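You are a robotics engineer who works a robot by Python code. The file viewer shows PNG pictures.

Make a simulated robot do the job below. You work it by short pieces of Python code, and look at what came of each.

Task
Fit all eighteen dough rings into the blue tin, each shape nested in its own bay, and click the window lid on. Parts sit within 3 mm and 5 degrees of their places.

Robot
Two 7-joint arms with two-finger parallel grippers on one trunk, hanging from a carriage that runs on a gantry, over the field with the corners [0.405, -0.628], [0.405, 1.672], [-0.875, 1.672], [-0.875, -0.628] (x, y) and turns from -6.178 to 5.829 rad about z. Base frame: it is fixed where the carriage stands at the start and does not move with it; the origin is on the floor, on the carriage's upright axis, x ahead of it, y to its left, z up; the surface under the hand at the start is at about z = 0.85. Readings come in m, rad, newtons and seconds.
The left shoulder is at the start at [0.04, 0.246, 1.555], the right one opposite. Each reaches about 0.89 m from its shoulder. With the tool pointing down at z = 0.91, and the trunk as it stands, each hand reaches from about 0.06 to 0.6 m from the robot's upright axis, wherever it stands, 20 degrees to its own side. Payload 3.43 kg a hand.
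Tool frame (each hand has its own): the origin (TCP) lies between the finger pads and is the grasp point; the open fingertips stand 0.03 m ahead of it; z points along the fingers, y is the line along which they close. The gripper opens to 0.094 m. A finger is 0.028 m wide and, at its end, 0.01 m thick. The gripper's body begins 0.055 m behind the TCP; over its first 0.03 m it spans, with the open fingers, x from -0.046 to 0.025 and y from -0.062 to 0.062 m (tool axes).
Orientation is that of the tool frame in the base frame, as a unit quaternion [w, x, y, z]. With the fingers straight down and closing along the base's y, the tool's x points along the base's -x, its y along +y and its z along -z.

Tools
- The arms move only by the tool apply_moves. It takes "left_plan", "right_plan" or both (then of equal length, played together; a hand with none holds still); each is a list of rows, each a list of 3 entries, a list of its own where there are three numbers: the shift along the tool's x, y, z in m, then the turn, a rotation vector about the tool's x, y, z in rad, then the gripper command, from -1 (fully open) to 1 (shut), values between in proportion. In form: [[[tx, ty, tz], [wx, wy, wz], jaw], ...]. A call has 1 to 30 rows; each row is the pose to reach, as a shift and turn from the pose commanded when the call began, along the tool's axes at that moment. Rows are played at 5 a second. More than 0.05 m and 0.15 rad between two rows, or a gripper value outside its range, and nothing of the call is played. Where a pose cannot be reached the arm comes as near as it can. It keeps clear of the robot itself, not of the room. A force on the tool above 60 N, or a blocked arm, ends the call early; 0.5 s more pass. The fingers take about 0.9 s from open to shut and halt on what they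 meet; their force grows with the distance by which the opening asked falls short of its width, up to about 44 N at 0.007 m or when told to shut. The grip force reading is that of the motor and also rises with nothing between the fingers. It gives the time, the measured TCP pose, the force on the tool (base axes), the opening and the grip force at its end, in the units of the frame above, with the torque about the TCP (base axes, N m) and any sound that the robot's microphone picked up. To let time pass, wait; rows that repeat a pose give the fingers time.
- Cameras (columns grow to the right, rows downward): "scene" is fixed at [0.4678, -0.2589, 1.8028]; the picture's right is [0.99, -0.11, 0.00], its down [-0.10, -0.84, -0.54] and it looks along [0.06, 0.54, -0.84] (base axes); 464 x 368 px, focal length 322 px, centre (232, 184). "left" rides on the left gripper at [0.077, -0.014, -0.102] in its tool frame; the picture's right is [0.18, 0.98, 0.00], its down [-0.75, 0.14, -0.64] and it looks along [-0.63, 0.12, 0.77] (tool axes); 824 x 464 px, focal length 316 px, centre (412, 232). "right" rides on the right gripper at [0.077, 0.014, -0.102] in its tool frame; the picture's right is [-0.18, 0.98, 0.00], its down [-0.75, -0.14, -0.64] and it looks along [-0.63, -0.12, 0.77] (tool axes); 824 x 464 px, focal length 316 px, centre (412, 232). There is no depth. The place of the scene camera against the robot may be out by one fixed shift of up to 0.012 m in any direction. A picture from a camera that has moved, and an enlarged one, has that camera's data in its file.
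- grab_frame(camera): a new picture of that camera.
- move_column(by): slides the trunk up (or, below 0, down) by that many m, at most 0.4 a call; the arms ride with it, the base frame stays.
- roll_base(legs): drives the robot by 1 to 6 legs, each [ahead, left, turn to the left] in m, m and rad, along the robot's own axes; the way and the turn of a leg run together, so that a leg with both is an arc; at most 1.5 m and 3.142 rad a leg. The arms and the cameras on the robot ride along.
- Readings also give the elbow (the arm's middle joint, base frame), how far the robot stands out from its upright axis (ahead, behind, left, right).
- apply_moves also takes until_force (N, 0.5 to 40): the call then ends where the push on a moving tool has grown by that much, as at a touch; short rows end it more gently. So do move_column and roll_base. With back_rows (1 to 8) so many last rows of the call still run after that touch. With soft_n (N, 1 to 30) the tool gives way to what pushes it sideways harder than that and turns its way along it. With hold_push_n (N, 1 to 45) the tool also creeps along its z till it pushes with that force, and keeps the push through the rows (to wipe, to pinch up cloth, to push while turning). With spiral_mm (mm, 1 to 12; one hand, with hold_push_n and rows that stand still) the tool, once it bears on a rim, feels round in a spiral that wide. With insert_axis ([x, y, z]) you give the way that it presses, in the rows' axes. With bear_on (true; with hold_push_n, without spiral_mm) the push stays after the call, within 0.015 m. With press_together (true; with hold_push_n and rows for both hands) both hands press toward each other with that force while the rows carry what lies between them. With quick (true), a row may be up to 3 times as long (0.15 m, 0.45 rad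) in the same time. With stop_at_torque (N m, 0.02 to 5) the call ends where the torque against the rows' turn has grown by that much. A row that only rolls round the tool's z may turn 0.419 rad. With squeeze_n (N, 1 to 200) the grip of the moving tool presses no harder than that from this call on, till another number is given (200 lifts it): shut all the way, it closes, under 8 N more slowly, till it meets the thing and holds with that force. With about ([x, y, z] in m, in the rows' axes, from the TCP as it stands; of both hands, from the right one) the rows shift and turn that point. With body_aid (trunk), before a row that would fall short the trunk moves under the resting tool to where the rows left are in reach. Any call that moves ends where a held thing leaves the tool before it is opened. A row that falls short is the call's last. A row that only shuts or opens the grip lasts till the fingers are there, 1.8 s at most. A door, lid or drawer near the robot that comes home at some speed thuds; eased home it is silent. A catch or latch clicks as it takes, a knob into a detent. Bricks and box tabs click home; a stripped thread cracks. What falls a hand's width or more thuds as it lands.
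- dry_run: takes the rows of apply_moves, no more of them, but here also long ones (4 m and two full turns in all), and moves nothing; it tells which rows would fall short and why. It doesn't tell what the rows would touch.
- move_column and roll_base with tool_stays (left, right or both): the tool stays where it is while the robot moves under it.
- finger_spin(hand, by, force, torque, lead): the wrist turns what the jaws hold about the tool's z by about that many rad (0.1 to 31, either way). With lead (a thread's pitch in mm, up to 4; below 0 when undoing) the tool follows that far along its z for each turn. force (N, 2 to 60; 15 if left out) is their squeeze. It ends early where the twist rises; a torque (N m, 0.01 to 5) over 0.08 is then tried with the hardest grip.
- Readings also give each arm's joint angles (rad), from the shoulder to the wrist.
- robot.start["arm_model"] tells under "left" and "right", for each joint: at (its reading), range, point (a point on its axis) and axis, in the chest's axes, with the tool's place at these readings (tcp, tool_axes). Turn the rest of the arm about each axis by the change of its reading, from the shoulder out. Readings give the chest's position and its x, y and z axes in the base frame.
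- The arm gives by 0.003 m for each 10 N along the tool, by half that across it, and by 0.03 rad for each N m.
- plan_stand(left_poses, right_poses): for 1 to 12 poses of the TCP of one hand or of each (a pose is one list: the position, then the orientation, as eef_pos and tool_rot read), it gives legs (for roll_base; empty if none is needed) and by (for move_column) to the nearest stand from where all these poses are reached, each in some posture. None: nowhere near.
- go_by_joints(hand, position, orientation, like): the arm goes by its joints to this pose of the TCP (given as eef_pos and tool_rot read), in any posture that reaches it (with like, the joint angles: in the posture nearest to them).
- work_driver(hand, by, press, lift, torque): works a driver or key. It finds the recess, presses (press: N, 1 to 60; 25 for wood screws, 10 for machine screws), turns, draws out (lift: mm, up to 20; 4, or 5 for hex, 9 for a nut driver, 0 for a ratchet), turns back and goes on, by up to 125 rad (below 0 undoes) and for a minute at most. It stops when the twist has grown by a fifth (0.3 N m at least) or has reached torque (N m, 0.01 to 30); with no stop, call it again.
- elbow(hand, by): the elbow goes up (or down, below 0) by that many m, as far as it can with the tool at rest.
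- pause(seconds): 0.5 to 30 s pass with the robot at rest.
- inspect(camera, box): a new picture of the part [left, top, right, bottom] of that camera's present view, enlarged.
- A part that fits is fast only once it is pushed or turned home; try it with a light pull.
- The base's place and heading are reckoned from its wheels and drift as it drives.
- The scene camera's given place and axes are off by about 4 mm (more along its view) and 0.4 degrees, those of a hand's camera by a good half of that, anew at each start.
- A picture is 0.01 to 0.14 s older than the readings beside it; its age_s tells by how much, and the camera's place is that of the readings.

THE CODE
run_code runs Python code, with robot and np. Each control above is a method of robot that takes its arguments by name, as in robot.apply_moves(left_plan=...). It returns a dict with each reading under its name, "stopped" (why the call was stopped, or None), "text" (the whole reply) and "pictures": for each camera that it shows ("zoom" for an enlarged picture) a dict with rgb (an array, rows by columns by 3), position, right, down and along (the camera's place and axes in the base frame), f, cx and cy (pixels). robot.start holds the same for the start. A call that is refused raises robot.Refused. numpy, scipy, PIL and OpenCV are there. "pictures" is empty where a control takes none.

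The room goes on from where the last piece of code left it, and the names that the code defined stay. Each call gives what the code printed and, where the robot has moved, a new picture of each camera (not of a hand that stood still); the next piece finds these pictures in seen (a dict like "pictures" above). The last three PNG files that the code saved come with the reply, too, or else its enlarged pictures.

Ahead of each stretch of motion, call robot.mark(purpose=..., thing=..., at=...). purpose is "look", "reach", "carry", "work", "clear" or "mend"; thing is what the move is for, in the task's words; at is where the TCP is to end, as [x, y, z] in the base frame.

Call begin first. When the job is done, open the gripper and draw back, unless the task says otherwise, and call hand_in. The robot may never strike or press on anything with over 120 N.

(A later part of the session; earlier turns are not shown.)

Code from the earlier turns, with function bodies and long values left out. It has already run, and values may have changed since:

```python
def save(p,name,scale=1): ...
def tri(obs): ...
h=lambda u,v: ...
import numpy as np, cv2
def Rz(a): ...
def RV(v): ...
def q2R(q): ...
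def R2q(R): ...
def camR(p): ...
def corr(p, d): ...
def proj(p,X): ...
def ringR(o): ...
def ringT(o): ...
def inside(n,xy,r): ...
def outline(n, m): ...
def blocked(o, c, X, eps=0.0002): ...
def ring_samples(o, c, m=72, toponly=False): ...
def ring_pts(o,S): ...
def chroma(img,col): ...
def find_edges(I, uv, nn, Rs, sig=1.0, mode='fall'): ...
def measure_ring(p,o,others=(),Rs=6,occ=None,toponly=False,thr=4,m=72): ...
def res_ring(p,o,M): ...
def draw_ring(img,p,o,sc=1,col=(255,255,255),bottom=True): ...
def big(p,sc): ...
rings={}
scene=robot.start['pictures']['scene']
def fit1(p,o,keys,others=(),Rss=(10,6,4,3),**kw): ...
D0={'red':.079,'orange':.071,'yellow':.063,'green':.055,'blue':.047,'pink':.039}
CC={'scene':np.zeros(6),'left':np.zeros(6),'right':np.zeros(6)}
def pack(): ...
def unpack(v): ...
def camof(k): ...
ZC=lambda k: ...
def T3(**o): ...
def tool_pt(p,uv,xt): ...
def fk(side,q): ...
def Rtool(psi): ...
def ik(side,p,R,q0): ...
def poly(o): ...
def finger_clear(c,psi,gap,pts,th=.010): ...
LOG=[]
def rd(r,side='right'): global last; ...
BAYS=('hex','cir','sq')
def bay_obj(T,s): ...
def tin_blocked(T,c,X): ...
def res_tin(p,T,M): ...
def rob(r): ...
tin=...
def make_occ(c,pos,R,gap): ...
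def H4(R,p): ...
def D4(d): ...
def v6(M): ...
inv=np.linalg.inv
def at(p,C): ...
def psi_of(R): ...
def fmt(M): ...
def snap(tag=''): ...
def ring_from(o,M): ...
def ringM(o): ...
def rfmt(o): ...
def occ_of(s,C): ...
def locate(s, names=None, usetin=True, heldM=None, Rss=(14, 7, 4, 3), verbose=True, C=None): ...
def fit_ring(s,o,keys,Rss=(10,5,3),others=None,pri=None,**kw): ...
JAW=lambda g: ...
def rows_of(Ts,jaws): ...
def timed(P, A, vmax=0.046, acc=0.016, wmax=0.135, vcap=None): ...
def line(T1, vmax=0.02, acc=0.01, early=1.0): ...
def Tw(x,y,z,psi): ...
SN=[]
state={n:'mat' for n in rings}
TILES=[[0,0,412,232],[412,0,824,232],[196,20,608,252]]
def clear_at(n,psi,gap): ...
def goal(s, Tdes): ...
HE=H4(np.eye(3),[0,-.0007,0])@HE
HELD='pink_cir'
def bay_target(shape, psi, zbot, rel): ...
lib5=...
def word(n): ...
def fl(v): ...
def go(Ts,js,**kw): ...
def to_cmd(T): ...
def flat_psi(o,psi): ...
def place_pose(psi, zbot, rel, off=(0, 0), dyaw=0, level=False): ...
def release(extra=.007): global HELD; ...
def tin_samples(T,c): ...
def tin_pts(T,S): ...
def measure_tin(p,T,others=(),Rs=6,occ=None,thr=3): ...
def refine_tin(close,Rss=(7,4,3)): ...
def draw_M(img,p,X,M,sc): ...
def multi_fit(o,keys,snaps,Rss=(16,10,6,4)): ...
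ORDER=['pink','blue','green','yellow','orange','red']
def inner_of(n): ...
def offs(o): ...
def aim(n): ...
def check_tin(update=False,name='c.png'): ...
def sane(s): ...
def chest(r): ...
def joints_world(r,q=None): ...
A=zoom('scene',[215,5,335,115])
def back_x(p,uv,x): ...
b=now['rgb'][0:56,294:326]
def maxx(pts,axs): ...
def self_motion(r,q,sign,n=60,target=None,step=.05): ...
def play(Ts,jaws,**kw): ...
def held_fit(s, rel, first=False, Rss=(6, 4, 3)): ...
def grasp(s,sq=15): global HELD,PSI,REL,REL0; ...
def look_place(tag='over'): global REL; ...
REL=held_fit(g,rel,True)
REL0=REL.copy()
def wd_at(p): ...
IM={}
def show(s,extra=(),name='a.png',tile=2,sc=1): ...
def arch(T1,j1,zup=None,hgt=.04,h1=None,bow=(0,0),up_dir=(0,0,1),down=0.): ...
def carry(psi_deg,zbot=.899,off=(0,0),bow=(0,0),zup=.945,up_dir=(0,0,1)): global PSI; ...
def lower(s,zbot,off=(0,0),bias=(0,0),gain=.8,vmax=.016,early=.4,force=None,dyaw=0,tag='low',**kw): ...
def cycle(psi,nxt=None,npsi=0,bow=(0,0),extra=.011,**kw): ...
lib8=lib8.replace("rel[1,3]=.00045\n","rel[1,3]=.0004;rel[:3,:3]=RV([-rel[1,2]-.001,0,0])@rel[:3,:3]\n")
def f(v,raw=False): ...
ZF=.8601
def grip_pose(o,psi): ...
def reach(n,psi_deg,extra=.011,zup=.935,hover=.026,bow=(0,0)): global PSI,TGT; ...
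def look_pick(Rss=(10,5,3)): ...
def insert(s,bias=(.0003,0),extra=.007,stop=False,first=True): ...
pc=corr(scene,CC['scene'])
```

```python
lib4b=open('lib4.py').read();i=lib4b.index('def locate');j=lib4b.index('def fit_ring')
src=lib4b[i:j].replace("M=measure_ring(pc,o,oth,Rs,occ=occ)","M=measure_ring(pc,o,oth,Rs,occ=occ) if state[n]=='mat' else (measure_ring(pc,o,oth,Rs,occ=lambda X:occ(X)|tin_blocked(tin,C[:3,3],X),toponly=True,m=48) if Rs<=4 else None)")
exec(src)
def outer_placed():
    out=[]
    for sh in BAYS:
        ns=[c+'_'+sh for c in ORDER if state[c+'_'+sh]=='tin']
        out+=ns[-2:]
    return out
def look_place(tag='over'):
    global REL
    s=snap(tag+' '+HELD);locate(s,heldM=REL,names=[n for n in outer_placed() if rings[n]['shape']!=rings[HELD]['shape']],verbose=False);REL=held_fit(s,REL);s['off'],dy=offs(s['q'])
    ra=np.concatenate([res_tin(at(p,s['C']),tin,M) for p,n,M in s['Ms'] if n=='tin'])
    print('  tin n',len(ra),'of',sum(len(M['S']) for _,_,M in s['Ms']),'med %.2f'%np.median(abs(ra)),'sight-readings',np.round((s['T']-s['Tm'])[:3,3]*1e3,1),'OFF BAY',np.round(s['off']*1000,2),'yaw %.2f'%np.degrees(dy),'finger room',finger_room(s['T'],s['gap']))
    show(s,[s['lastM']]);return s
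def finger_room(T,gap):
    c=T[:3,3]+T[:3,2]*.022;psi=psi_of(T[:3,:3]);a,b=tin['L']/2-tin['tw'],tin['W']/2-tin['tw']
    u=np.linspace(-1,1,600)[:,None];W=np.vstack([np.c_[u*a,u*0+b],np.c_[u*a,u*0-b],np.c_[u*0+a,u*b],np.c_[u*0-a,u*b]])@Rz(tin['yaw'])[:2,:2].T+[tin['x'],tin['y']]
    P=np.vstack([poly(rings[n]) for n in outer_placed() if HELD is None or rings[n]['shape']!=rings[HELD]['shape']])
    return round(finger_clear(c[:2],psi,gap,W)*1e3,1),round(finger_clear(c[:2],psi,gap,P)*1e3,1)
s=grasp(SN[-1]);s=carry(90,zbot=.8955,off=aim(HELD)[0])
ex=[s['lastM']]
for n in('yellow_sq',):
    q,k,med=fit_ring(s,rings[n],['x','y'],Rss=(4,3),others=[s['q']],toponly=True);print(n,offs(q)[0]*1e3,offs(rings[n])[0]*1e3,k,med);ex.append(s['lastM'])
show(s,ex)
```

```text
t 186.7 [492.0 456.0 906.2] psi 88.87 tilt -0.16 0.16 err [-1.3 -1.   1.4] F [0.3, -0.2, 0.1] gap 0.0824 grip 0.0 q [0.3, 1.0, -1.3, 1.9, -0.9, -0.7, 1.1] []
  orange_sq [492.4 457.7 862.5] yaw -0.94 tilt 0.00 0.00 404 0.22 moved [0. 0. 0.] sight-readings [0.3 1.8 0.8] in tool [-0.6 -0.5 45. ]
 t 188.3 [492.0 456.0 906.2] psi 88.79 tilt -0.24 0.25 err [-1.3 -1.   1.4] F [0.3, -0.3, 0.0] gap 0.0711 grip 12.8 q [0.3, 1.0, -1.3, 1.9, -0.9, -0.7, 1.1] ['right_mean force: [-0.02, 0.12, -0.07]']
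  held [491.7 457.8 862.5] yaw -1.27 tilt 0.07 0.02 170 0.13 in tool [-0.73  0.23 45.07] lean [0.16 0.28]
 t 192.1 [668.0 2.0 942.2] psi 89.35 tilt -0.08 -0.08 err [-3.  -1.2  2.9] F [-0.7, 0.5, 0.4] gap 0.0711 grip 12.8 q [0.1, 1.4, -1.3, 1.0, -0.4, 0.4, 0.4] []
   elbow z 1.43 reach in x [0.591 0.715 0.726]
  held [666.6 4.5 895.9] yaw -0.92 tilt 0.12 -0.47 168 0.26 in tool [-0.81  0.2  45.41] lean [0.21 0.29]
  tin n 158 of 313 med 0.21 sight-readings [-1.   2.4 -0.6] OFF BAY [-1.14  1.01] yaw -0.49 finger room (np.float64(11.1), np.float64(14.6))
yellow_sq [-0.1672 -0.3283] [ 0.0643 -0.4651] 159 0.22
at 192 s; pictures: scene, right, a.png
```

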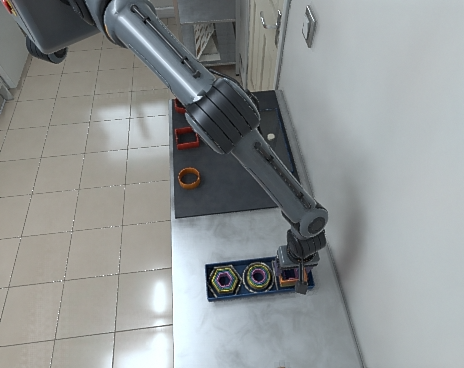

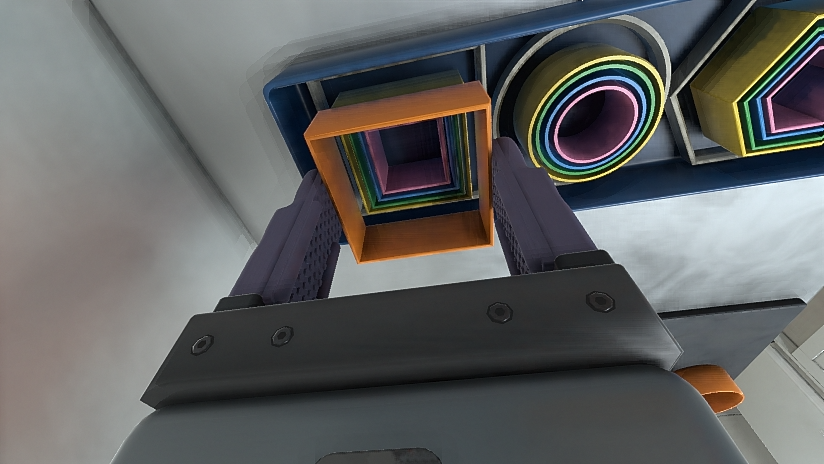

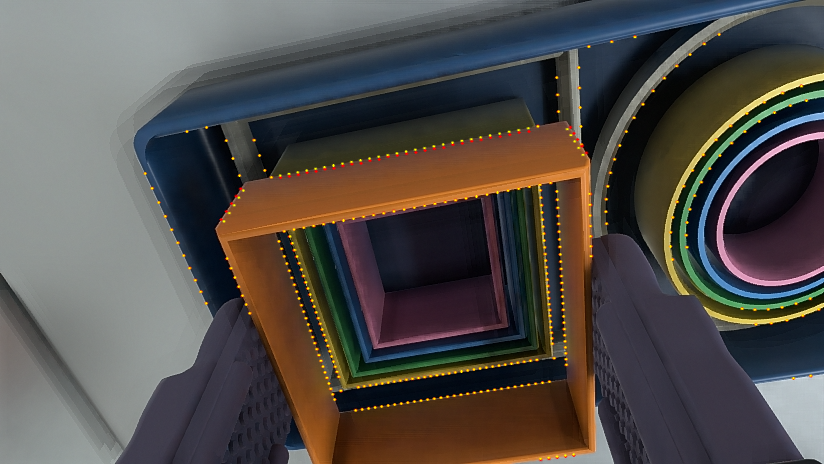

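```python
TILES[2]=[196,52,608,284]
s=insert(s,extra=.006);tag=s['tag']
A=[];b=[]
for x in SN:
    if 'C' not in x or x['tag'].startswith(('grip','stand')): continue
    T=x['C']@inv(HE);tn=float(T[1,3]<.1);d=(T-x['Tm'])[:2,3]
    A.append(np.c_[np.eye(2)*tn,np.eye(2)*(1-tn),T[:2,:2]]);b.append(d)
A=np.vstack(A);b=np.concatenate(b);sol=np.linalg.lstsq(A,b,rcond=None)[0];print('offsets tin, mat, tool',sol*1e3,'rest',np.std(A@sol-b)*1e3)
reach('red_sq',94);check_tin(update=True);save(IM[tag],'a.png')
```

```text
t 192.8 [667.9 1.9 935.4] psi 89.35 tilt -0.08 -0.08 err [-3.8 -0.3  1. ] F [-0.1, -0.1, 0.1] gap 0.0711 grip 13.1 q [0.1, 1.4, -1.3, 1.0, -0.4, 0.4, 0.4] []
   elbow z 1.42 reach in x [0.591 0.715 0.726]
  held [667.0 4.6 891.0] yaw -0.93 tilt 0.12 -0.44 191 0.31 in tool [-0.71  0.2  45.16] lean [0.19 0.3 ]
  tin n 149 of 301 med 0.22 sight-readings [-1.   1.7 -0.3] OFF BAY [-0.72  1.08] yaw -0.50 finger room (np.float64(10.6), np.float64(15.1))
Traceback (most recent call last):
  File "code53", line 3, in <module>
    s=insert(s,extra=.006);tag=s['tag']
  File "code48", line 6, in insert
    assert np.hypot(*(s['off']-off))<.0015
           ^^^^^^^^^^^^^^^^^^^^^^^^^^^^^^^
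AssertionError
at 193 s; pictures: scene, right, a.png
```

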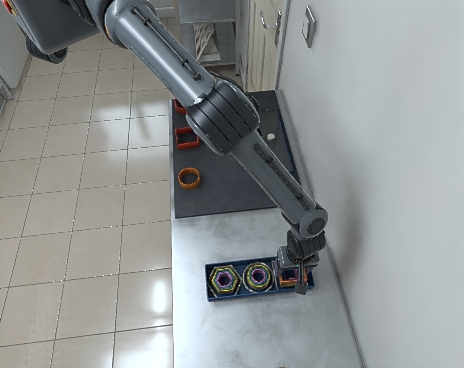

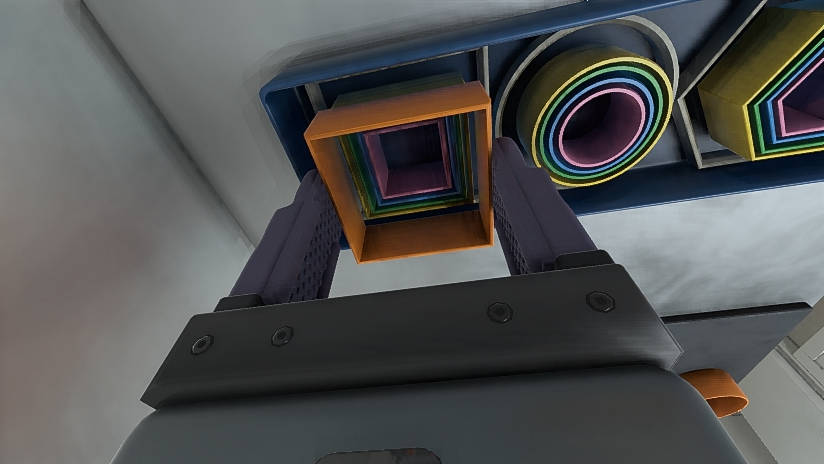

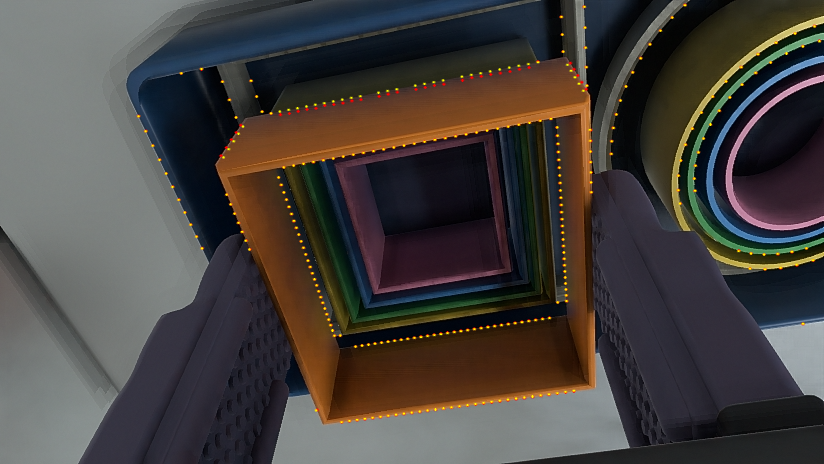

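```python
s=SN[-1];off,dy=aim(HELD)
s=lower(s,ZF+rings[HELD]['H']+.0012,off,gain=.85,vmax=.004,early=.6,dyaw=dy,tag='entry');sane(s)
assert np.hypot(*(s['off']-off))<.0012
s=insert(s,bias=(0,0),extra=.006,first=False);tag=s['tag']
A=[];b=[]
for x in SN:
    if 'C' not in x or x['tag'].startswith(('grip','stand')): continue
    T=x['C']@inv(HE);tn=float(T[1,3]<.1);d=(T-x['Tm'])[:2,3]
    A.append(np.c_[np.eye(2)*tn,np.eye(2)*(1-tn),T[:2,:2]]);b.append(d)
A=np.vstack(A);b=np.concatenate(b);sol=np.linalg.lstsq(A,b,rcond=None)[0];print('offsets tin, mat, tool',sol*1e3,'rest',np.std(A@sol-b)*1e3)
reach('red_sq',94);check_tin(update=True);save(IM[tag],'a.png')
```

```text
t 193.4 [669.4 0.0 934.7] psi 89.35 tilt -0.08 -0.08 err [-2.9 -1.1  1. ] F [-0.4, 0.2, -0.6] gap 0.0711 grip 12.8 q [0.1, 1.4, -1.3, 0.9, -0.4, 0.4, 0.3] []
   elbow z 1.42 reach in x [0.591 0.716 0.727]
  held [667.9 3.1 890.0] yaw -0.92 tilt 0.13 -0.47 193 0.34 in tool [-0.73  0.24 45.22] lean [0.19 0.28]
  tin n 144 of 294 med 0.28 sight-readings [-1.4  1.9 -0. ] OFF BAY [ 0.2  -0.41] yaw -0.49 finger room (np.float64(9.7), np.float64(16.0))
 t 195.1 [669.5 -0.5 908.0] psi 89.35 tilt 0.00 0.00 err [-2.5 -1.7  0.2] F [-0.5, 0.1, -0.3] gap 0.0711 grip 13.1 q [0.1, 1.3, -1.3, 0.8, -0.5, 0.4, 0.3] []
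   elbow z 1.39 reach in x [0.591 0.715 0.725]
  held [667.5 2.7 864.4] yaw -0.90 tilt 0.37 -0.41 101 0.12 in tool [-0.85  0.2  45.05] lean [0.5  0.29]
  tin n 130 of 209 med 0.38 sight-readings [-1.3  1.7  0.3] OFF BAY [-0.18 -0.87] yaw -0.47 finger room (np.float64(10.1), np.float64(15.6))
 t 196.2 [670.0 0.7 905.8] psi 89.68 tilt 0.00 0.16 err [-2.1 -1.   2.8] F [-0.4, 0.5, 0.5] gap 0.0716 grip 6.2 q [0.2, 1.3, -1.3, 0.8, -0.5, 0.4, 0.3] []
   elbow z 1.38 reach in x [0.591 0.716 0.726]
  held [668.2 3.4 860.3] yaw -0.53 tilt 0.34 -0.28 104 0.12 in tool [-0.74  0.3  44.94] lean [0.36 0.26]
  tin n 115 of 189 med 0.36 sight-readings [-1.7  1.9 -0.4] OFF BAY [ 0.5  -0.17] yaw -0.10 finger room (np.float64(9.0), np.float64(16.2))
 t 196.9 [670.4 2.2 902.5] psi 89.68 tilt 0.00 0.16 err [-1.7  0.5 -0.5] F [-0.9, 0.1, 0.3] gap 0.0777 grip 0.1 q [0.2, 1.3, -1.3, 0.8, -0.5, 0.4, 0.3] ['right_mean force: [-0.27, 0.36, 1.3]']
   elbow z 1.38 reach in x [0.591 0.716 0.726]
  placed orange_sq [668.1 3.1 860.3] yaw -0.46 tilt 0.00 0.00 160 0.23 off [ 0.39 -0.46  0.41] yaw -0.03
offsets tin, mat, tool [-1.4451  0.6414 -0.6141  0.217  -1.2217 -0.4624] rest 0.4464920605330794
reach red_sq psi 93.9 clear 52.9
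 t 201.0 [395.9 555.7 932.8] psi 93.89 tilt 0.18 -0.48 err [0.1 1.  1.7] F [-0.9, -0.7, -0.1] gap 0.0906 grip 0.2 q [0.4, 0.7, -1.3, 1.9, -1.2, -1.0, 1.4] []
  red_sq [393.6 555.3 862.5] yaw 3.84 tilt 0.00 0.00 463 0.23 moved [-0. -0.  0.] sight-readings [-0.2  1.6  0.6] in tool [ 1.4  2.1 71.6]
 tin moved [-0.01  0.02 -0.01] 642 0.13
 hex | pink -0.3 0.3 0.3 (d 0.0 n68) | blue -0.4 -0.5 0.1 (d 0.0 n68) | green -0.0 0.4 -0.3 (d 0.0 n68) | yellow 0.5 -0.2 -0.3 (d 0.0 n70)
 cir | pink -0.8 0.0 0.0 (d 0.0 n70) | blue -0.4 -0.4 0.0 (d 0.0 n71) | green 0.1 -1.2 0.0 (d 0.0 n71) | yellow 0.0 -0.6 0.0 (d 0.0 n72)
 sq | pink -0.4 -0.8 0.1 (d 0.0 n65) | blue -1.1 -0.4 -0.1 (d 0.0 n67) | green -0.2 -0.1 -0.1 (d 0.0 n68) | yellow 0.0 -0.5 -0.1 (d 0.1 n69) | orange 0.4 -0.5 -0.1 (d 0.0 n69)
at 201 s; pictures: scene, right, c.png, a.png
```

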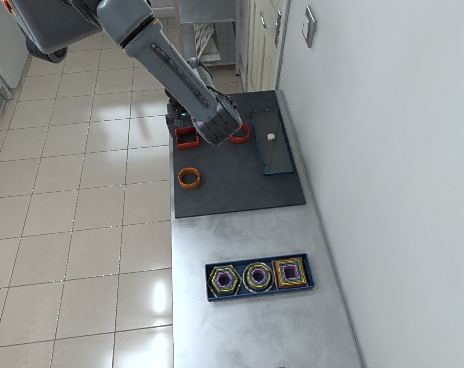

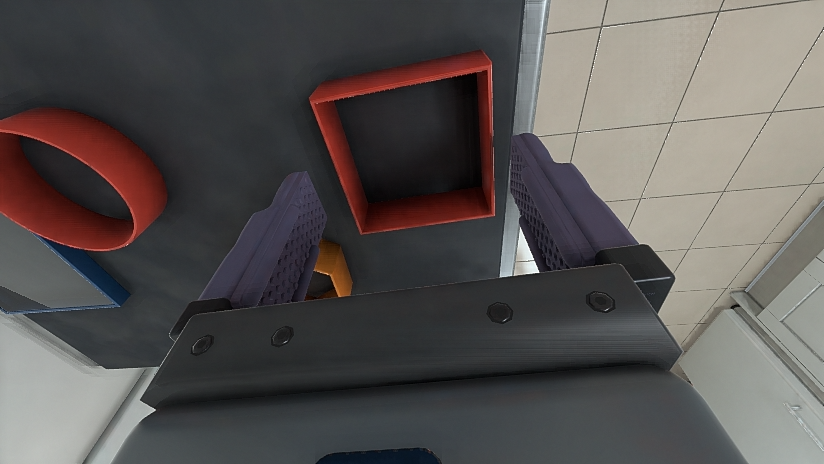

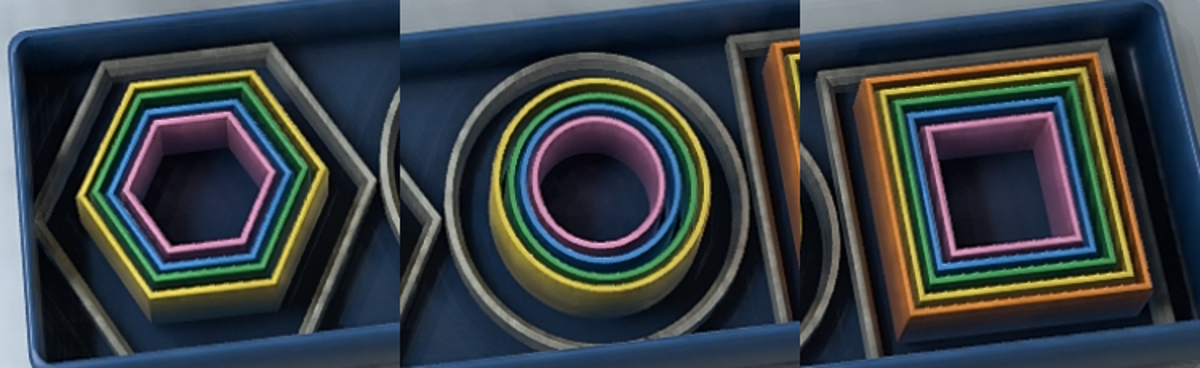

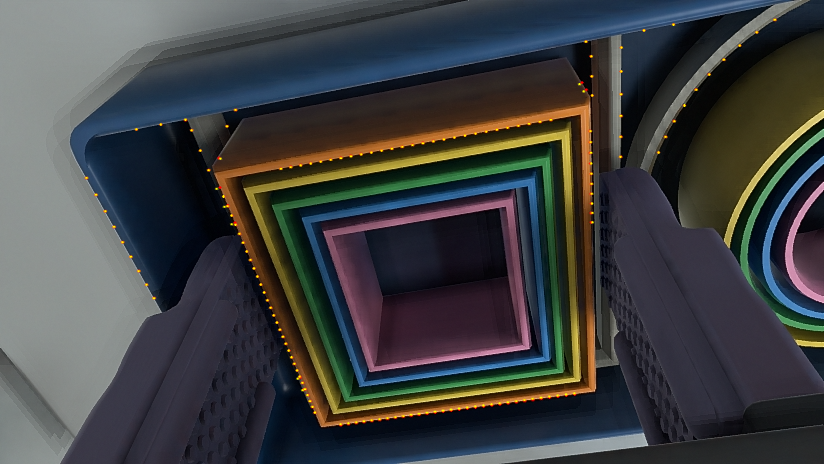

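```python
HE=H4(np.eye(3),[-.0012,-.0004,0])@HE
for x in SN:
    if 'C' in x: x['T']=x['C']@inv(HE)
lib8=lib8.replace("rel[1,3]=.0004;","rel[1,3]=0.;");i=lib8.index('def grasp');j=lib8.index('XO=0.');exec(lib8[i:j])
WD=H4(np.eye(3),[-.001,.0004,0])
SN.pop();s=look_pick()
s=grasp(s);s=carry(90,zbot=.8955,off=aim(HELD)[0])
ex=[s['lastM']]
def see_inner(s):
    o=inner_of(HELD);q,k,med=fit_ring(s,o,['x','y'],Rss=(4,3),others=[s['q']],toponly=True);print('  inner ring seen at',offs(q)[0]*1e3,'known',offs(o)[0]*1e3,k,med)
see_inner(s);show(s,ex+[s['lastM']])
```

```text
red_sq [393.6 555.3 862.5] yaw 3.84 tilt 0.00 0.00 465 0.23 moved [-0. -0.  0.] sight-readings [-0.5  0.4  0.6] in tool [ 0.2  1.8 71.6]
 t 202.4 [394.8 554.1 906.5] psi 93.89 tilt 0.08 0.08 err [ 0.3 -0.3  2. ] F [0.1, -0.2, 0.1] gap 0.0906 grip 0.1 q [0.3, 0.7, -1.3, 1.8, -1.0, -1.0, 1.2] []
  red_sq [393.6 555.3 862.5] yaw 3.83 tilt 0.00 0.00 419 0.19 moved [0. 0. 0.] sight-readings [-0.4  0.4  0.5] in tool [-0.6 -0.2 45. ]
 t 203.8 [394.5 554.0 906.3] psi 93.89 tilt 0.08 0.08 err [ 0.  -0.4  1.8] F [0.1, -0.5, 0.7] gap 0.0795 grip 12.0 q [0.3, 0.7, -1.3, 1.8, -1.0, -1.0, 1.2] ['right_mean force: [-0.15, 0.03, 0.44]']
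  held [393.5 555.3 863.0] yaw 3.81 tilt 0.04 -0.07 202 0.11 in tool [-0.65 -0.05 44.56] lean [0.02 0.06]
 t 208.2 [669.2 1.2 939.6] psi 89.35 tilt 0.32 -0.33 err [-3.5 -1.6  1.2] F [-0.4, -0.9, -0.1] gap 0.0795 grip 11.7 q [0.1, 1.4, -1.2, 1.0, -0.4, 0.4, 0.3] []
   elbow z 1.42 reach in x [0.59  0.716 0.727]
  held [668.5 3.2 895.2] yaw -0.68 tilt 0.15 -0.41 197 0.34 in tool [-0.61 -0.02 44.75] lean [-0.05  0.05]
  tin n 170 of 306 med 0.25 sight-readings [-0.8  0.7 -0. ] OFF BAY [ 0.8  -0.36] yaw -0.25 finger room (np.float64(5.2), np.float64(12.1))
  inner ring seen at [ 0.227  -0.2699] known [ 0.3954 -0.4523] 171 0.19
at 208 s; pictures: scene, right, a.png
```

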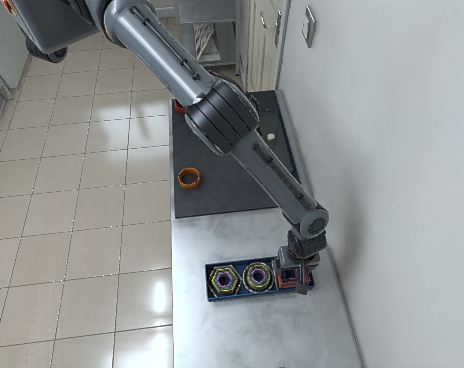

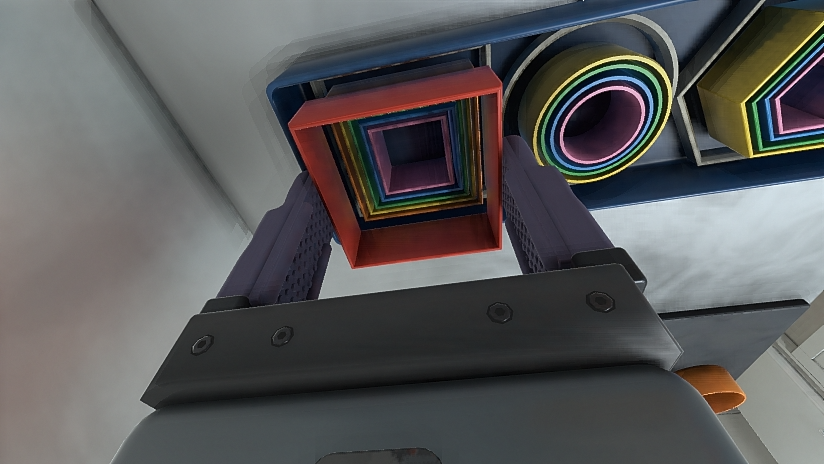

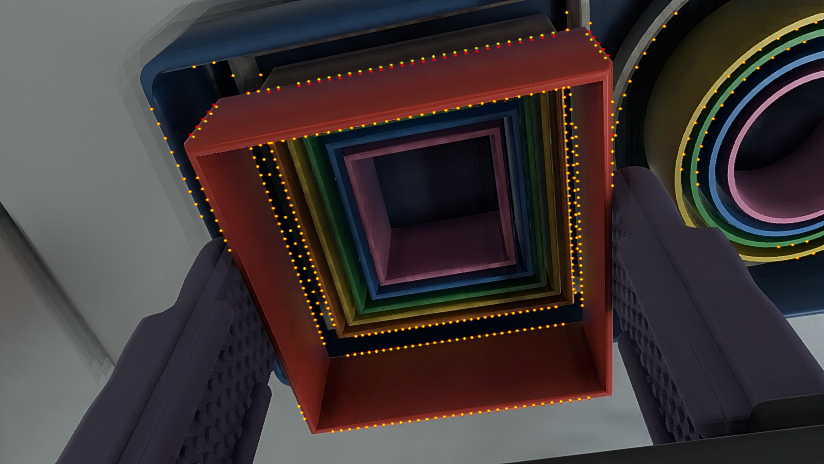

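```python
def insert_red(s,bias=(.0003,0),extra=.0045):
    off,dy=aim(HELD);sane(s);top=ZF+rings[HELD]['H']
    for k in range(2):
        if np.hypot(*(s['off']+bias-off))>.0012:
            s=lower(s,top+.002-.0007*k,off,bias,vmax=.004,early=.6,dyaw=dy,tag='entry');sane(s);bias=(0,0)
    assert np.hypot(*(s['off']-off))<.0015 and min(finger_room(s['T'],s['gap']))>1
    s=lower(s,tin['zb']+.001,off*.5,bias,gain=.7,vmax=.005,early=.12,force=3,dyaw=0);sane(s)
    assert not s['stopped'] and np.hypot(*s['off'])<.0017
    s=lower(s,ZF-.0004,(0,0),gain=.7,vmax=.002,early=.3,force=7,tag='down',squeeze_n=5);sane(s)
    assert np.hypot(*s['off'])<.0016 and s['q']['z']<ZF+.0009
    assert min(finger_room(s['T'],D0['red']+extra))>.5
    return release(extra)
s=insert_red(SN[-1]);tag=s['tag']
XO=.005
reach('orange_hex',29);check_tin(update=True);save(IM[tag],'a.png')
```

```text
t 209.7 [668.7 1.2 915.0] psi 89.35 tilt 0.32 -0.33 err [-3.1 -1.7  1.1] F [-0.3, 0.2, 0.1] gap 0.0795 grip 12.4 q [0.1, 1.3, -1.2, 0.8, -0.5, 0.4, 0.3] []
   elbow z 1.40 reach in x [0.589 0.715 0.725]
  held [667.5 3.5 870.9] yaw -0.66 tilt 0.11 -0.34 131 0.48 in tool [-0.53  0.   44.59] lean [-0.08  0.04]
  tin n 118 of 204 med 0.33 sight-readings [-0.7  1.6  0. ] OFF BAY [-0.25 -0.02] yaw -0.23 finger room (np.float64(6.3), np.float64(11.1))
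 t 211.4 [671.2 2.0 904.9] psi 89.35 tilt 0.32 -0.33 err [-0.7 -0.9  2.2] F [-0.3, 0.1, -0.2] gap 0.0795 grip 5.9 q [0.1, 1.3, -1.2, 0.8, -0.5, 0.4, 0.3] []
   elbow z 1.38 reach in x [0.589 0.715 0.725]
  held [668.3 3.7 860.2] yaw -0.61 tilt 0.54 -0.27 158 0.84 in tool [-0.9   0.05 44.77] lean [ 0.33 -0.  ]
  tin n 95 of 151 med 0.36 sight-readings [-1.8  1.1  0.1] OFF BAY [0.53 0.12] yaw -0.18 finger room (np.float64(5.4), np.float64(12.0))
Traceback (most recent call last):
  File "code56", line 14, in <module>
    s=insert_red(SN[-1]);tag=s['tag']
  File "code56", line 10, in insert_red
    s=lower(s,ZF-.0004,(0,0),gain=.7,vmax=.002,early=.3,force=7,tag='down',squeeze_n=5);sane(s)
                                                                                        ~~~~^^^
AssertionError: held ring not seen well
at 211 s; pictures: scene, right, a.png
```

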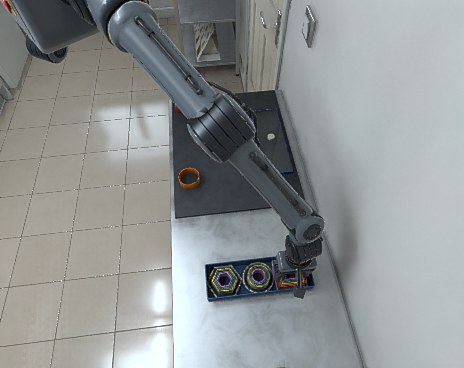

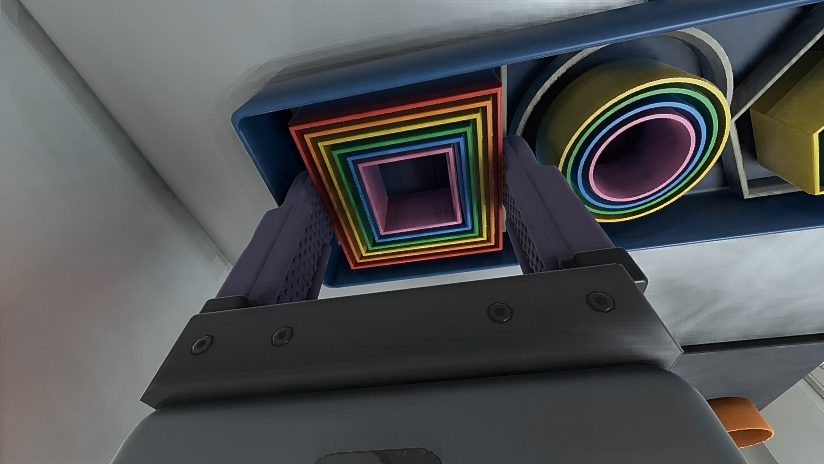

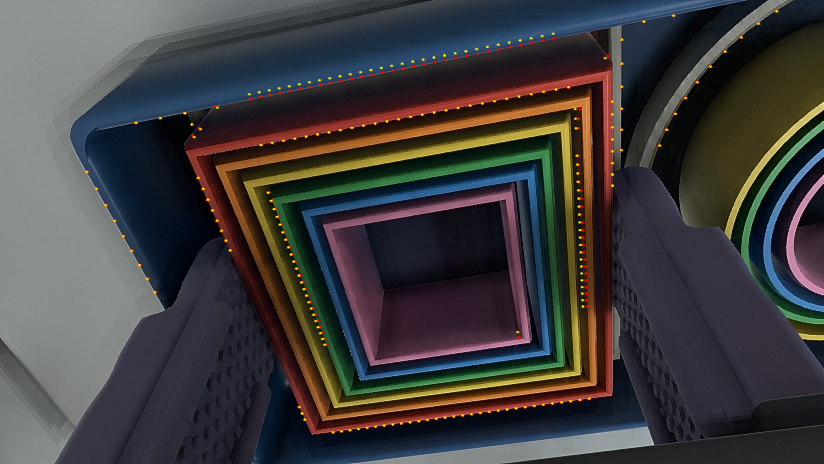

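```python
i=lib8.index('def held_fit');j=lib8.index('def grasp')
exec(lib8[i:j].replace("occ=occ,m=120,thr=3)","occ=occ,m=120,thr=3,toponly=(q['y']<.1 and q['z']<.885))").replace("k>50","k>40"))
i=lib5.index('def release');exec(lib5[i:].replace("['x','y','z']+(['yaw'] if o['shape']!='cir' else []),Rss=(5,3))","['x','y']+(['yaw'] if o['shape']!='cir' else []),Rss=(5,3),toponly=True,others=[])").replace("names=[],C=","names=[m for m in outer_placed() if rings[m]['shape']!=o['shape']],C="))
SN.pop();REL=REL0.copy();s=look_place('down');s['good']=False;sane(s)
assert np.hypot(*s['off'])<.0016 and s['q']['z']<ZF+.0009
s=release(.0045);tag=s['tag']
XO=.005
reach('orange_hex',29);check_tin(update=True);save(IM[tag],'a.png')
```

```text
held [668.4 3.5 860.3] yaw -0.65 tilt 0.42 -0.31 76 0.1 in tool [-0.76 -0.05 44.63] lean [0.22 0.04]
  tin n 95 of 151 med 0.36 sight-readings [-1.8  1.1  0.1] OFF BAY [ 0.63 -0.02] yaw -0.22 finger room (np.float64(5.4), np.float64(12.0))
 t 212.1 [671.3 2.2 904.8] psi 89.35 tilt 0.32 -0.33 err [-0.6 -0.7  2.1] F [0.1, -0.9, 0.6] gap 0.0836 grip 0.0 q [0.1, 1.3, -1.2, 0.8, -0.5, 0.4, 0.3] ['right_mean force: [0.03, 0.24, 0.1]']
   elbow z 1.38 reach in x [0.589 0.715 0.725]
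  placed red_sq [668.4 3.5 860.1] yaw -0.59 tilt 0.00 0.00 124 0.17 off [ 0.69 -0.04  0.18] yaw -0.16
reach orange_hex psi 29.1 clear 34.9
 t 216.3 [498.4 651.2 932.3] psi 28.96 tilt 0.06 -0.22 err [-0.1  0.2  1.7] F [-0.5, -0.7, -1.1] gap 0.0825 grip 0.0 q [0.6, 0.5, -1.3, 1.6, -1.3, -0.8, 2.4] []
  orange_hex [492.6 649.1 862.5] yaw -1.16 tilt 0.00 0.00 476 0.27 moved [-0. -0.  0.] sight-readings [-0.4 -0.9  0.7] in tool [ 5.2  1.6 71.1]
 tin moved [-0.04  0.01 -0.01] 590 0.15
 hex | pink -0.3 0.3 0.4 (d 0.0 n68) | blue -0.4 -0.6 0.1 (d 0.0 n68) | green -0.0 0.4 -0.3 (d 0.0 n68) | yellow 0.5 -0.2 -0.3 (d 0.0 n70)
 cir | pink -0.8 0.0 0.0 (d 0.0 n70) | blue -0.3 -0.4 0.0 (d 0.0 n71) | green 0.2 -1.2 0.0 (d 0.0 n71) | yellow 0.0 -0.6 0.0 (d 0.0 n72)
 sq | pink -0.4 -0.7 0.1 (d 0.0 n65) | blue -1.1 -0.4 -0.1 (d 0.0 n67) | green -0.2 -0.1 -0.1 (d 0.0 n68) | yellow 0.0 -0.5 -0.1 (d 0.0 n69) | orange 0.2 -0.4 -0.2 (d 0.2 n69) | red 0.6 -0.0 -0.3 (d 0.0 n70)
at 216 s; pictures: scene, right, c.png, a.png
```

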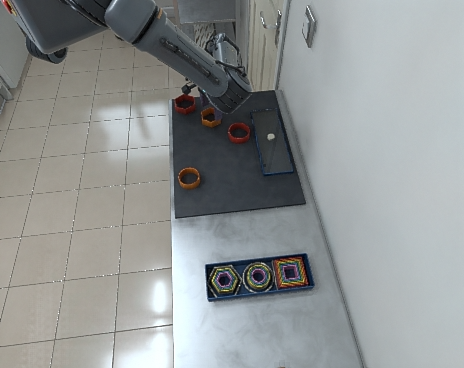

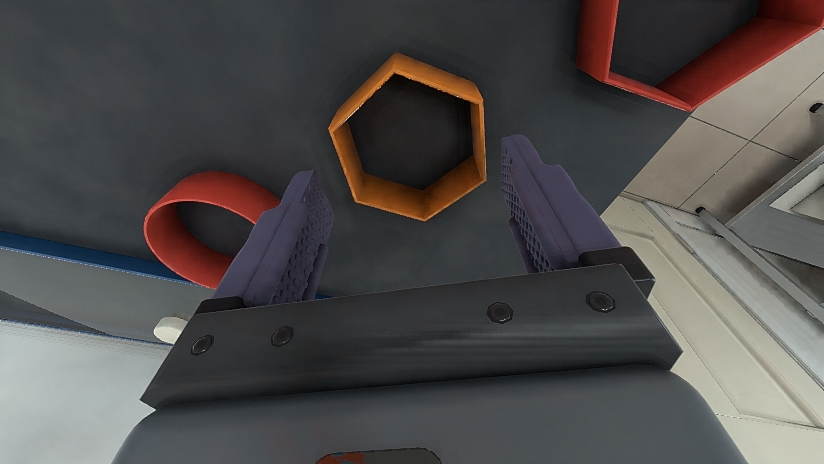

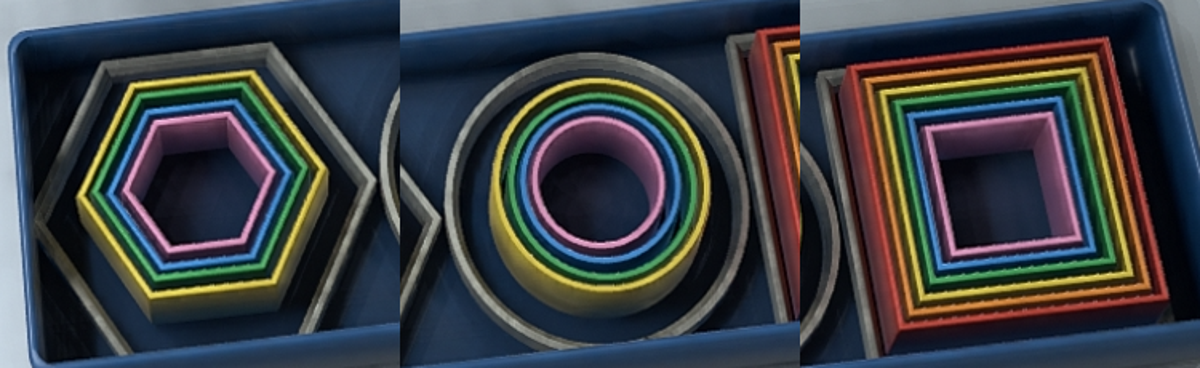

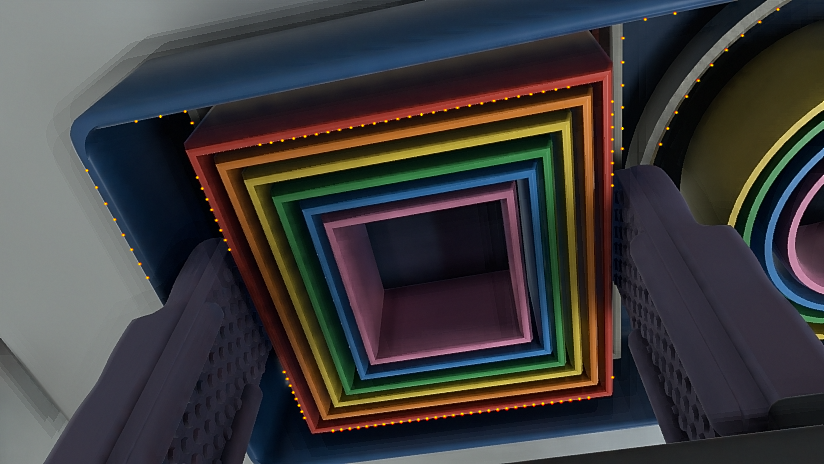

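```python
s=grasp(SN[-1]);s=carry(60,zbot=.8955,off=aim(HELD)[0]);ex=[s['lastM']];see_inner(s);show(s,ex+[s['lastM']])
```

```text
t 217.7 [497.8 652.6 906.7] psi 28.96 tilt 0.06 -0.22 err [-0.   0.3  2.2] F [0.1, 0.7, -0.1] gap 0.0825 grip 0.1 q [0.6, 0.5, -1.3, 1.5, -1.2, -0.8, 2.3] []
  orange_hex [492.6 649.1 862.5] yaw -1.11 tilt 0.00 0.00 441 0.22 moved [ 0. -0.  0.] sight-readings [-0.5 -0.9  0.4] in tool [ 4.8  0.3 44.8]
 t 219.2 [497.7 652.5 906.6] psi 28.96 tilt 0.06 -0.22 err [-0.1  0.2  2.1] F [-0.8, -0.3, 0.1] gap 0.0716 grip 12.5 q [0.6, 0.5, -1.3, 1.5, -1.2, -0.8, 2.3] ['right_mean force: [0.11, 0.11, -0.09]']
  held [492.8 648.8 862.4] yaw -1.15 tilt -0.16 -0.02 205 0.32 in tool [ 4.75 -0.03 44.92] lean [-0.32  0.09]
 t 223.6 [480.3 8.8 938.7] psi 59.33 tilt 0.43 -0.28 err [-2.7 -0.  -0.2] F [-0.9, -0.1, 0.0] gap 0.0716 grip 12.3 q [-0.0, 1.6, -1.7, 1.5, 0.2, 0.1, 1.1] []
  held [476.8 6.4 893.8] yaw 29.13 tilt 0.31 -0.30 205 0.27 in tool [ 4.55 -0.03 45.32] lean [-0.03  0.08]
  tin n 194 of 194 med 0.14 sight-readings [-0.7  0.7  0.3] OFF BAY [0.63 1.42] yaw -0.44 finger room (np.float64(6.0), np.float64(18.1))
  inner ring seen at [ 0.5556 -0.3142] known [ 0.5261 -0.2346] 143 0.36
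at 224 s; pictures: scene, right, a.png
```

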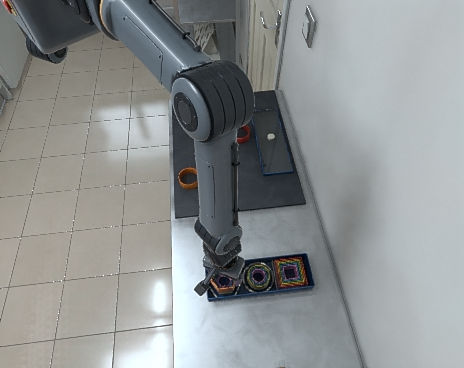

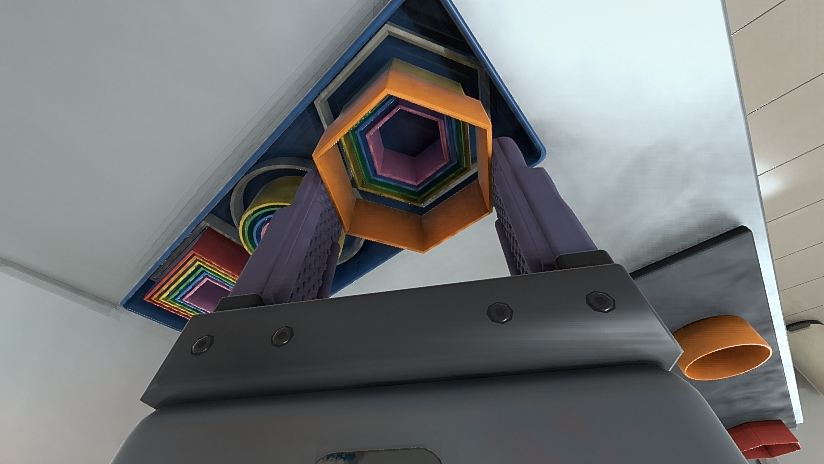

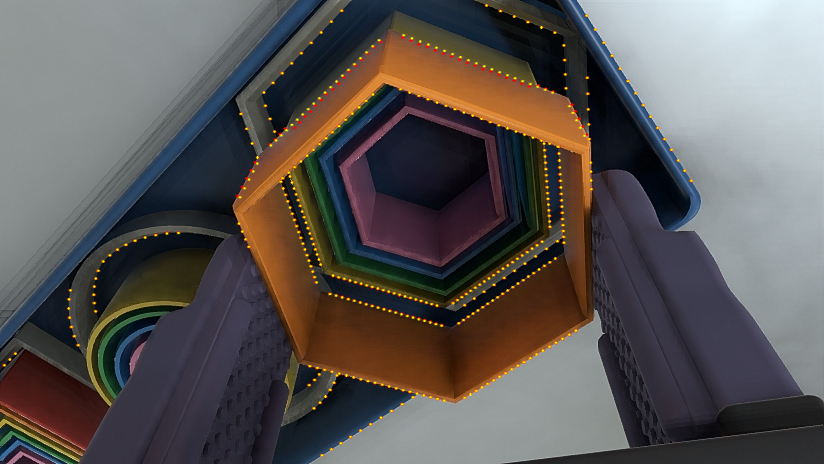

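```python
def insert(s,bias=(.0003,0),extra=.007):
    off,dy=aim(HELD);sane(s);top=ZF+rings[HELD]['H']
    for k in range(2):
        if np.hypot(*(s['off']+bias-off))>.0012:
            s=lower(s,top+.002-.0007*k,off,bias,vmax=.004,early=.6,dyaw=dy,tag='entry');sane(s);bias=(0,0)
    assert np.hypot(*(s['off']-off))<.0015 and min(finger_room(s['T'],s['gap']))>1
    s=lower(s,ZF+.004,off,bias,gain=.7,vmax=.005,early=.1,force=3,dyaw=dy);sane(s)
    assert not s['stopped'] and np.hypot(*(s['off']-off))<.0017
    s=lower(s,ZF-.0004,off*.4,gain=.6,vmax=.0015,early=.5,force=9,dyaw=dy*.6,tag='down',squeeze_n=5);sane(s)
    assert np.hypot(*s['off'])<.0016 and s['q']['z']<ZF+.0009
    assert min(finger_room(s['T'],rings[HELD]['D']+extra))>.5
    return release(extra)
s=insert(SN[-1],extra=.005);tag=s['tag']
for xo in(.005,.006,.007,.008,.009):
    b=bay_obj(tin,'hex');R=Rtool(np.radians(60)+tin['yaw']);HELD='red_hex';print(xo,finger_room(H4(R,ringT(b)-R@[xo,0,.045]),.0795),finger_room(H4(R,ringT(b)-R@[xo,0,.045]),.0835));HELD=None
XO=.0075
reach('red_hex',32);check_tin(update=True);save(IM[tag],'a.png')
```

```text
t 224.0 [480.1 5.6 936.4] psi 59.33 tilt 0.43 -0.28 err [-2.4 -2.   0.2] F [0.2, 0.4, -0.3] gap 0.0716 grip 12.6 q [-0.1, 1.6, -1.7, 1.5, 0.2, 0.1, 1.1] []
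  held [476.1 3.7 892.2] yaw 29.15 tilt 0.10 -0.17 205 0.44 in tool [ 4.81 -0.03 45.03] lean [-0.28  0.08]
  tin n 142 of 142 med 0.13 sight-readings [-0.9  1.8  0.1] OFF BAY [-0.05 -1.29] yaw -0.42 finger room (np.float64(5.5), np.float64(19.1))
 t 224.5 [478.9 7.1 935.0] psi 59.33 tilt 0.27 -0.24 err [-3.9 -1.4  0.7] F [0.1, -0.1, 0.2] gap 0.0716 grip 12.7 q [-0.1, 1.6, -1.7, 1.5, 0.2, 0.1, 1.1] []
  held [476.2 5.1 889.9] yaw 29.16 tilt 0.18 -0.24 205 0.47 in tool [ 4.63 -0.04 45.2 ] lean [-0.11  0.08]
  tin n 131 of 131 med 0.11 sight-readings [-0.4  1.4 -0.1] OFF BAY [0.07 0.09] yaw -0.41 finger room (np.float64(5.5), np.float64(18.8))
 t 226.1 [480.2 8.1 907.6] psi 59.33 tilt 0.43 -0.28 err [-2.6 -0.3 -0.9] F [1.1, -0.5, -0.6] gap 0.0716 grip 12.1 q [-0.1, 1.5, -1.7, 1.4, 0.2, 0.1, 1.1] []
  held [476.9 5.6 863.1] yaw 29.13 tilt 0.35 -0.36 81 0.16 in tool [ 4.65  0.01 45.07] lean [-0.01  0.09]
  tin n 152 of 152 med 0.15 sight-readings [-1.5  0.8  0.4] OFF BAY [0.72 0.63] yaw -0.44 finger room (np.float64(6.2), np.float64(18.1))
 t 227.1 [479.9 7.8 905.3] psi 59.23 tilt 0.43 -0.29 err [-2.5 -0.2  0.2] F [0.4, -0.3, -0.4] gap 0.0715 grip 5.7 q [-0.1, 1.5, -1.7, 1.4, 0.2, 0.1, 1.1] []
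  held [476.8 4.6 860.8] yaw 29.15 tilt 0.34 -0.29 81 0.13 in tool [ 4.68 -0.01 45.04] lean [-0.01  0.08]
  tin n 148 of 148 med 0.15 sight-readings [-1.1  0.1  0.5] OFF BAY [ 0.66 -0.38] yaw -0.42 finger room (np.float64(6.2), np.float64(18.3))
 t 229.0 [479.9 7.7 905.2] psi 59.23 tilt 0.43 -0.29 err [-2.5 -0.3  0.1] F [0.4, -0.5, -0.1] gap 0.0767 grip 0.0 q [-0.1, 1.5, -1.7, 1.4, 0.2, 0.1, 1.1] ['right_mean force: [0.13, -0.06, 0.05]']
  placed orange_hex [476.7 4.5 860.1] yaw 29.23 tilt 0.00 0.00 172 0.24 off [ 0.54 -0.51  0.18] yaw -0.34
0.005 (np.float64(2.2), np.float64(15.5)) (np.float64(0.5), np.float64(13.9))
0.006 (np.float64(2.7), np.float64(14.8)) (np.float64(1.0), np.float64(13.4))
0.007 (np.float64(3.2), np.float64(14.1)) (np.float64(1.5), np.float64(12.7))
0.008 (np.float64(2.8), np.float64(13.5)) (np.float64(1.8), np.float64(12.0))
0.009 (np.float64(1.9), np.float64(12.9)) (np.float64(0.9), np.float64(11.3))
reach red_hex psi 32.3 clear 172.6
 t 233.7 [401.0 741.0 932.5] psi 32.16 tilt -0.01 -0.36 err [-1.   0.7  1.4] F [0.9, -0.5, 0.3] gap 0.0909 grip 0.0 q [0.7, 0.2, -1.5, 1.4, -1.3, -0.8, 2.7] []
  red_hex [393.9 735.9 862.5] yaw 2.23 tilt 0.00 0.00 464 0.31 moved [ 0. -0.  0.] sight-readings [ 0.7 -0.6 -0. ] in tool [ 9.3  0.8 70.8]
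 tin moved [-0.05  0.01 -0.01] 559 0.15
 hex | pink -0.3 0.3 0.4 (d 0.0 n68) | blue -0.3 -0.5 0.1 (d 0.0 n68) | green 0.0 0.4 -0.3 (d 0.0 n68) | yellow 0.5 -0.3 -0.4 (d 0.0 n70) | orange 0.4 -0.4 -0.4 (d 0.1 n70)
 cir | pink -0.8 0.0 0.0 (d 0.0 n70) | blue -0.3 -0.4 0.0 (d 0.0 n71) | green 0.2 -1.2 0.0 (d 0.0 n71) | yellow 0.0 -0.6 0.0 (d 0.0 n72)
 sq | pink -0.4 -0.7 0.1 (d 0.0 n65) | blue -1.1 -0.4 -0.1 (d 0.0 n67) | green -0.2 -0.1 -0.1 (d 0.0 n68) | yellow 0.0 -0.5 -0.1 (d 0.0 n69) | orange 0.2 -0.4 -0.2 (d 0.0 n69) | red 0.6 -0.0 -0.3 (d 0.0 n70)
at 234 s; pictures: scene, right, c.png, a.png
```

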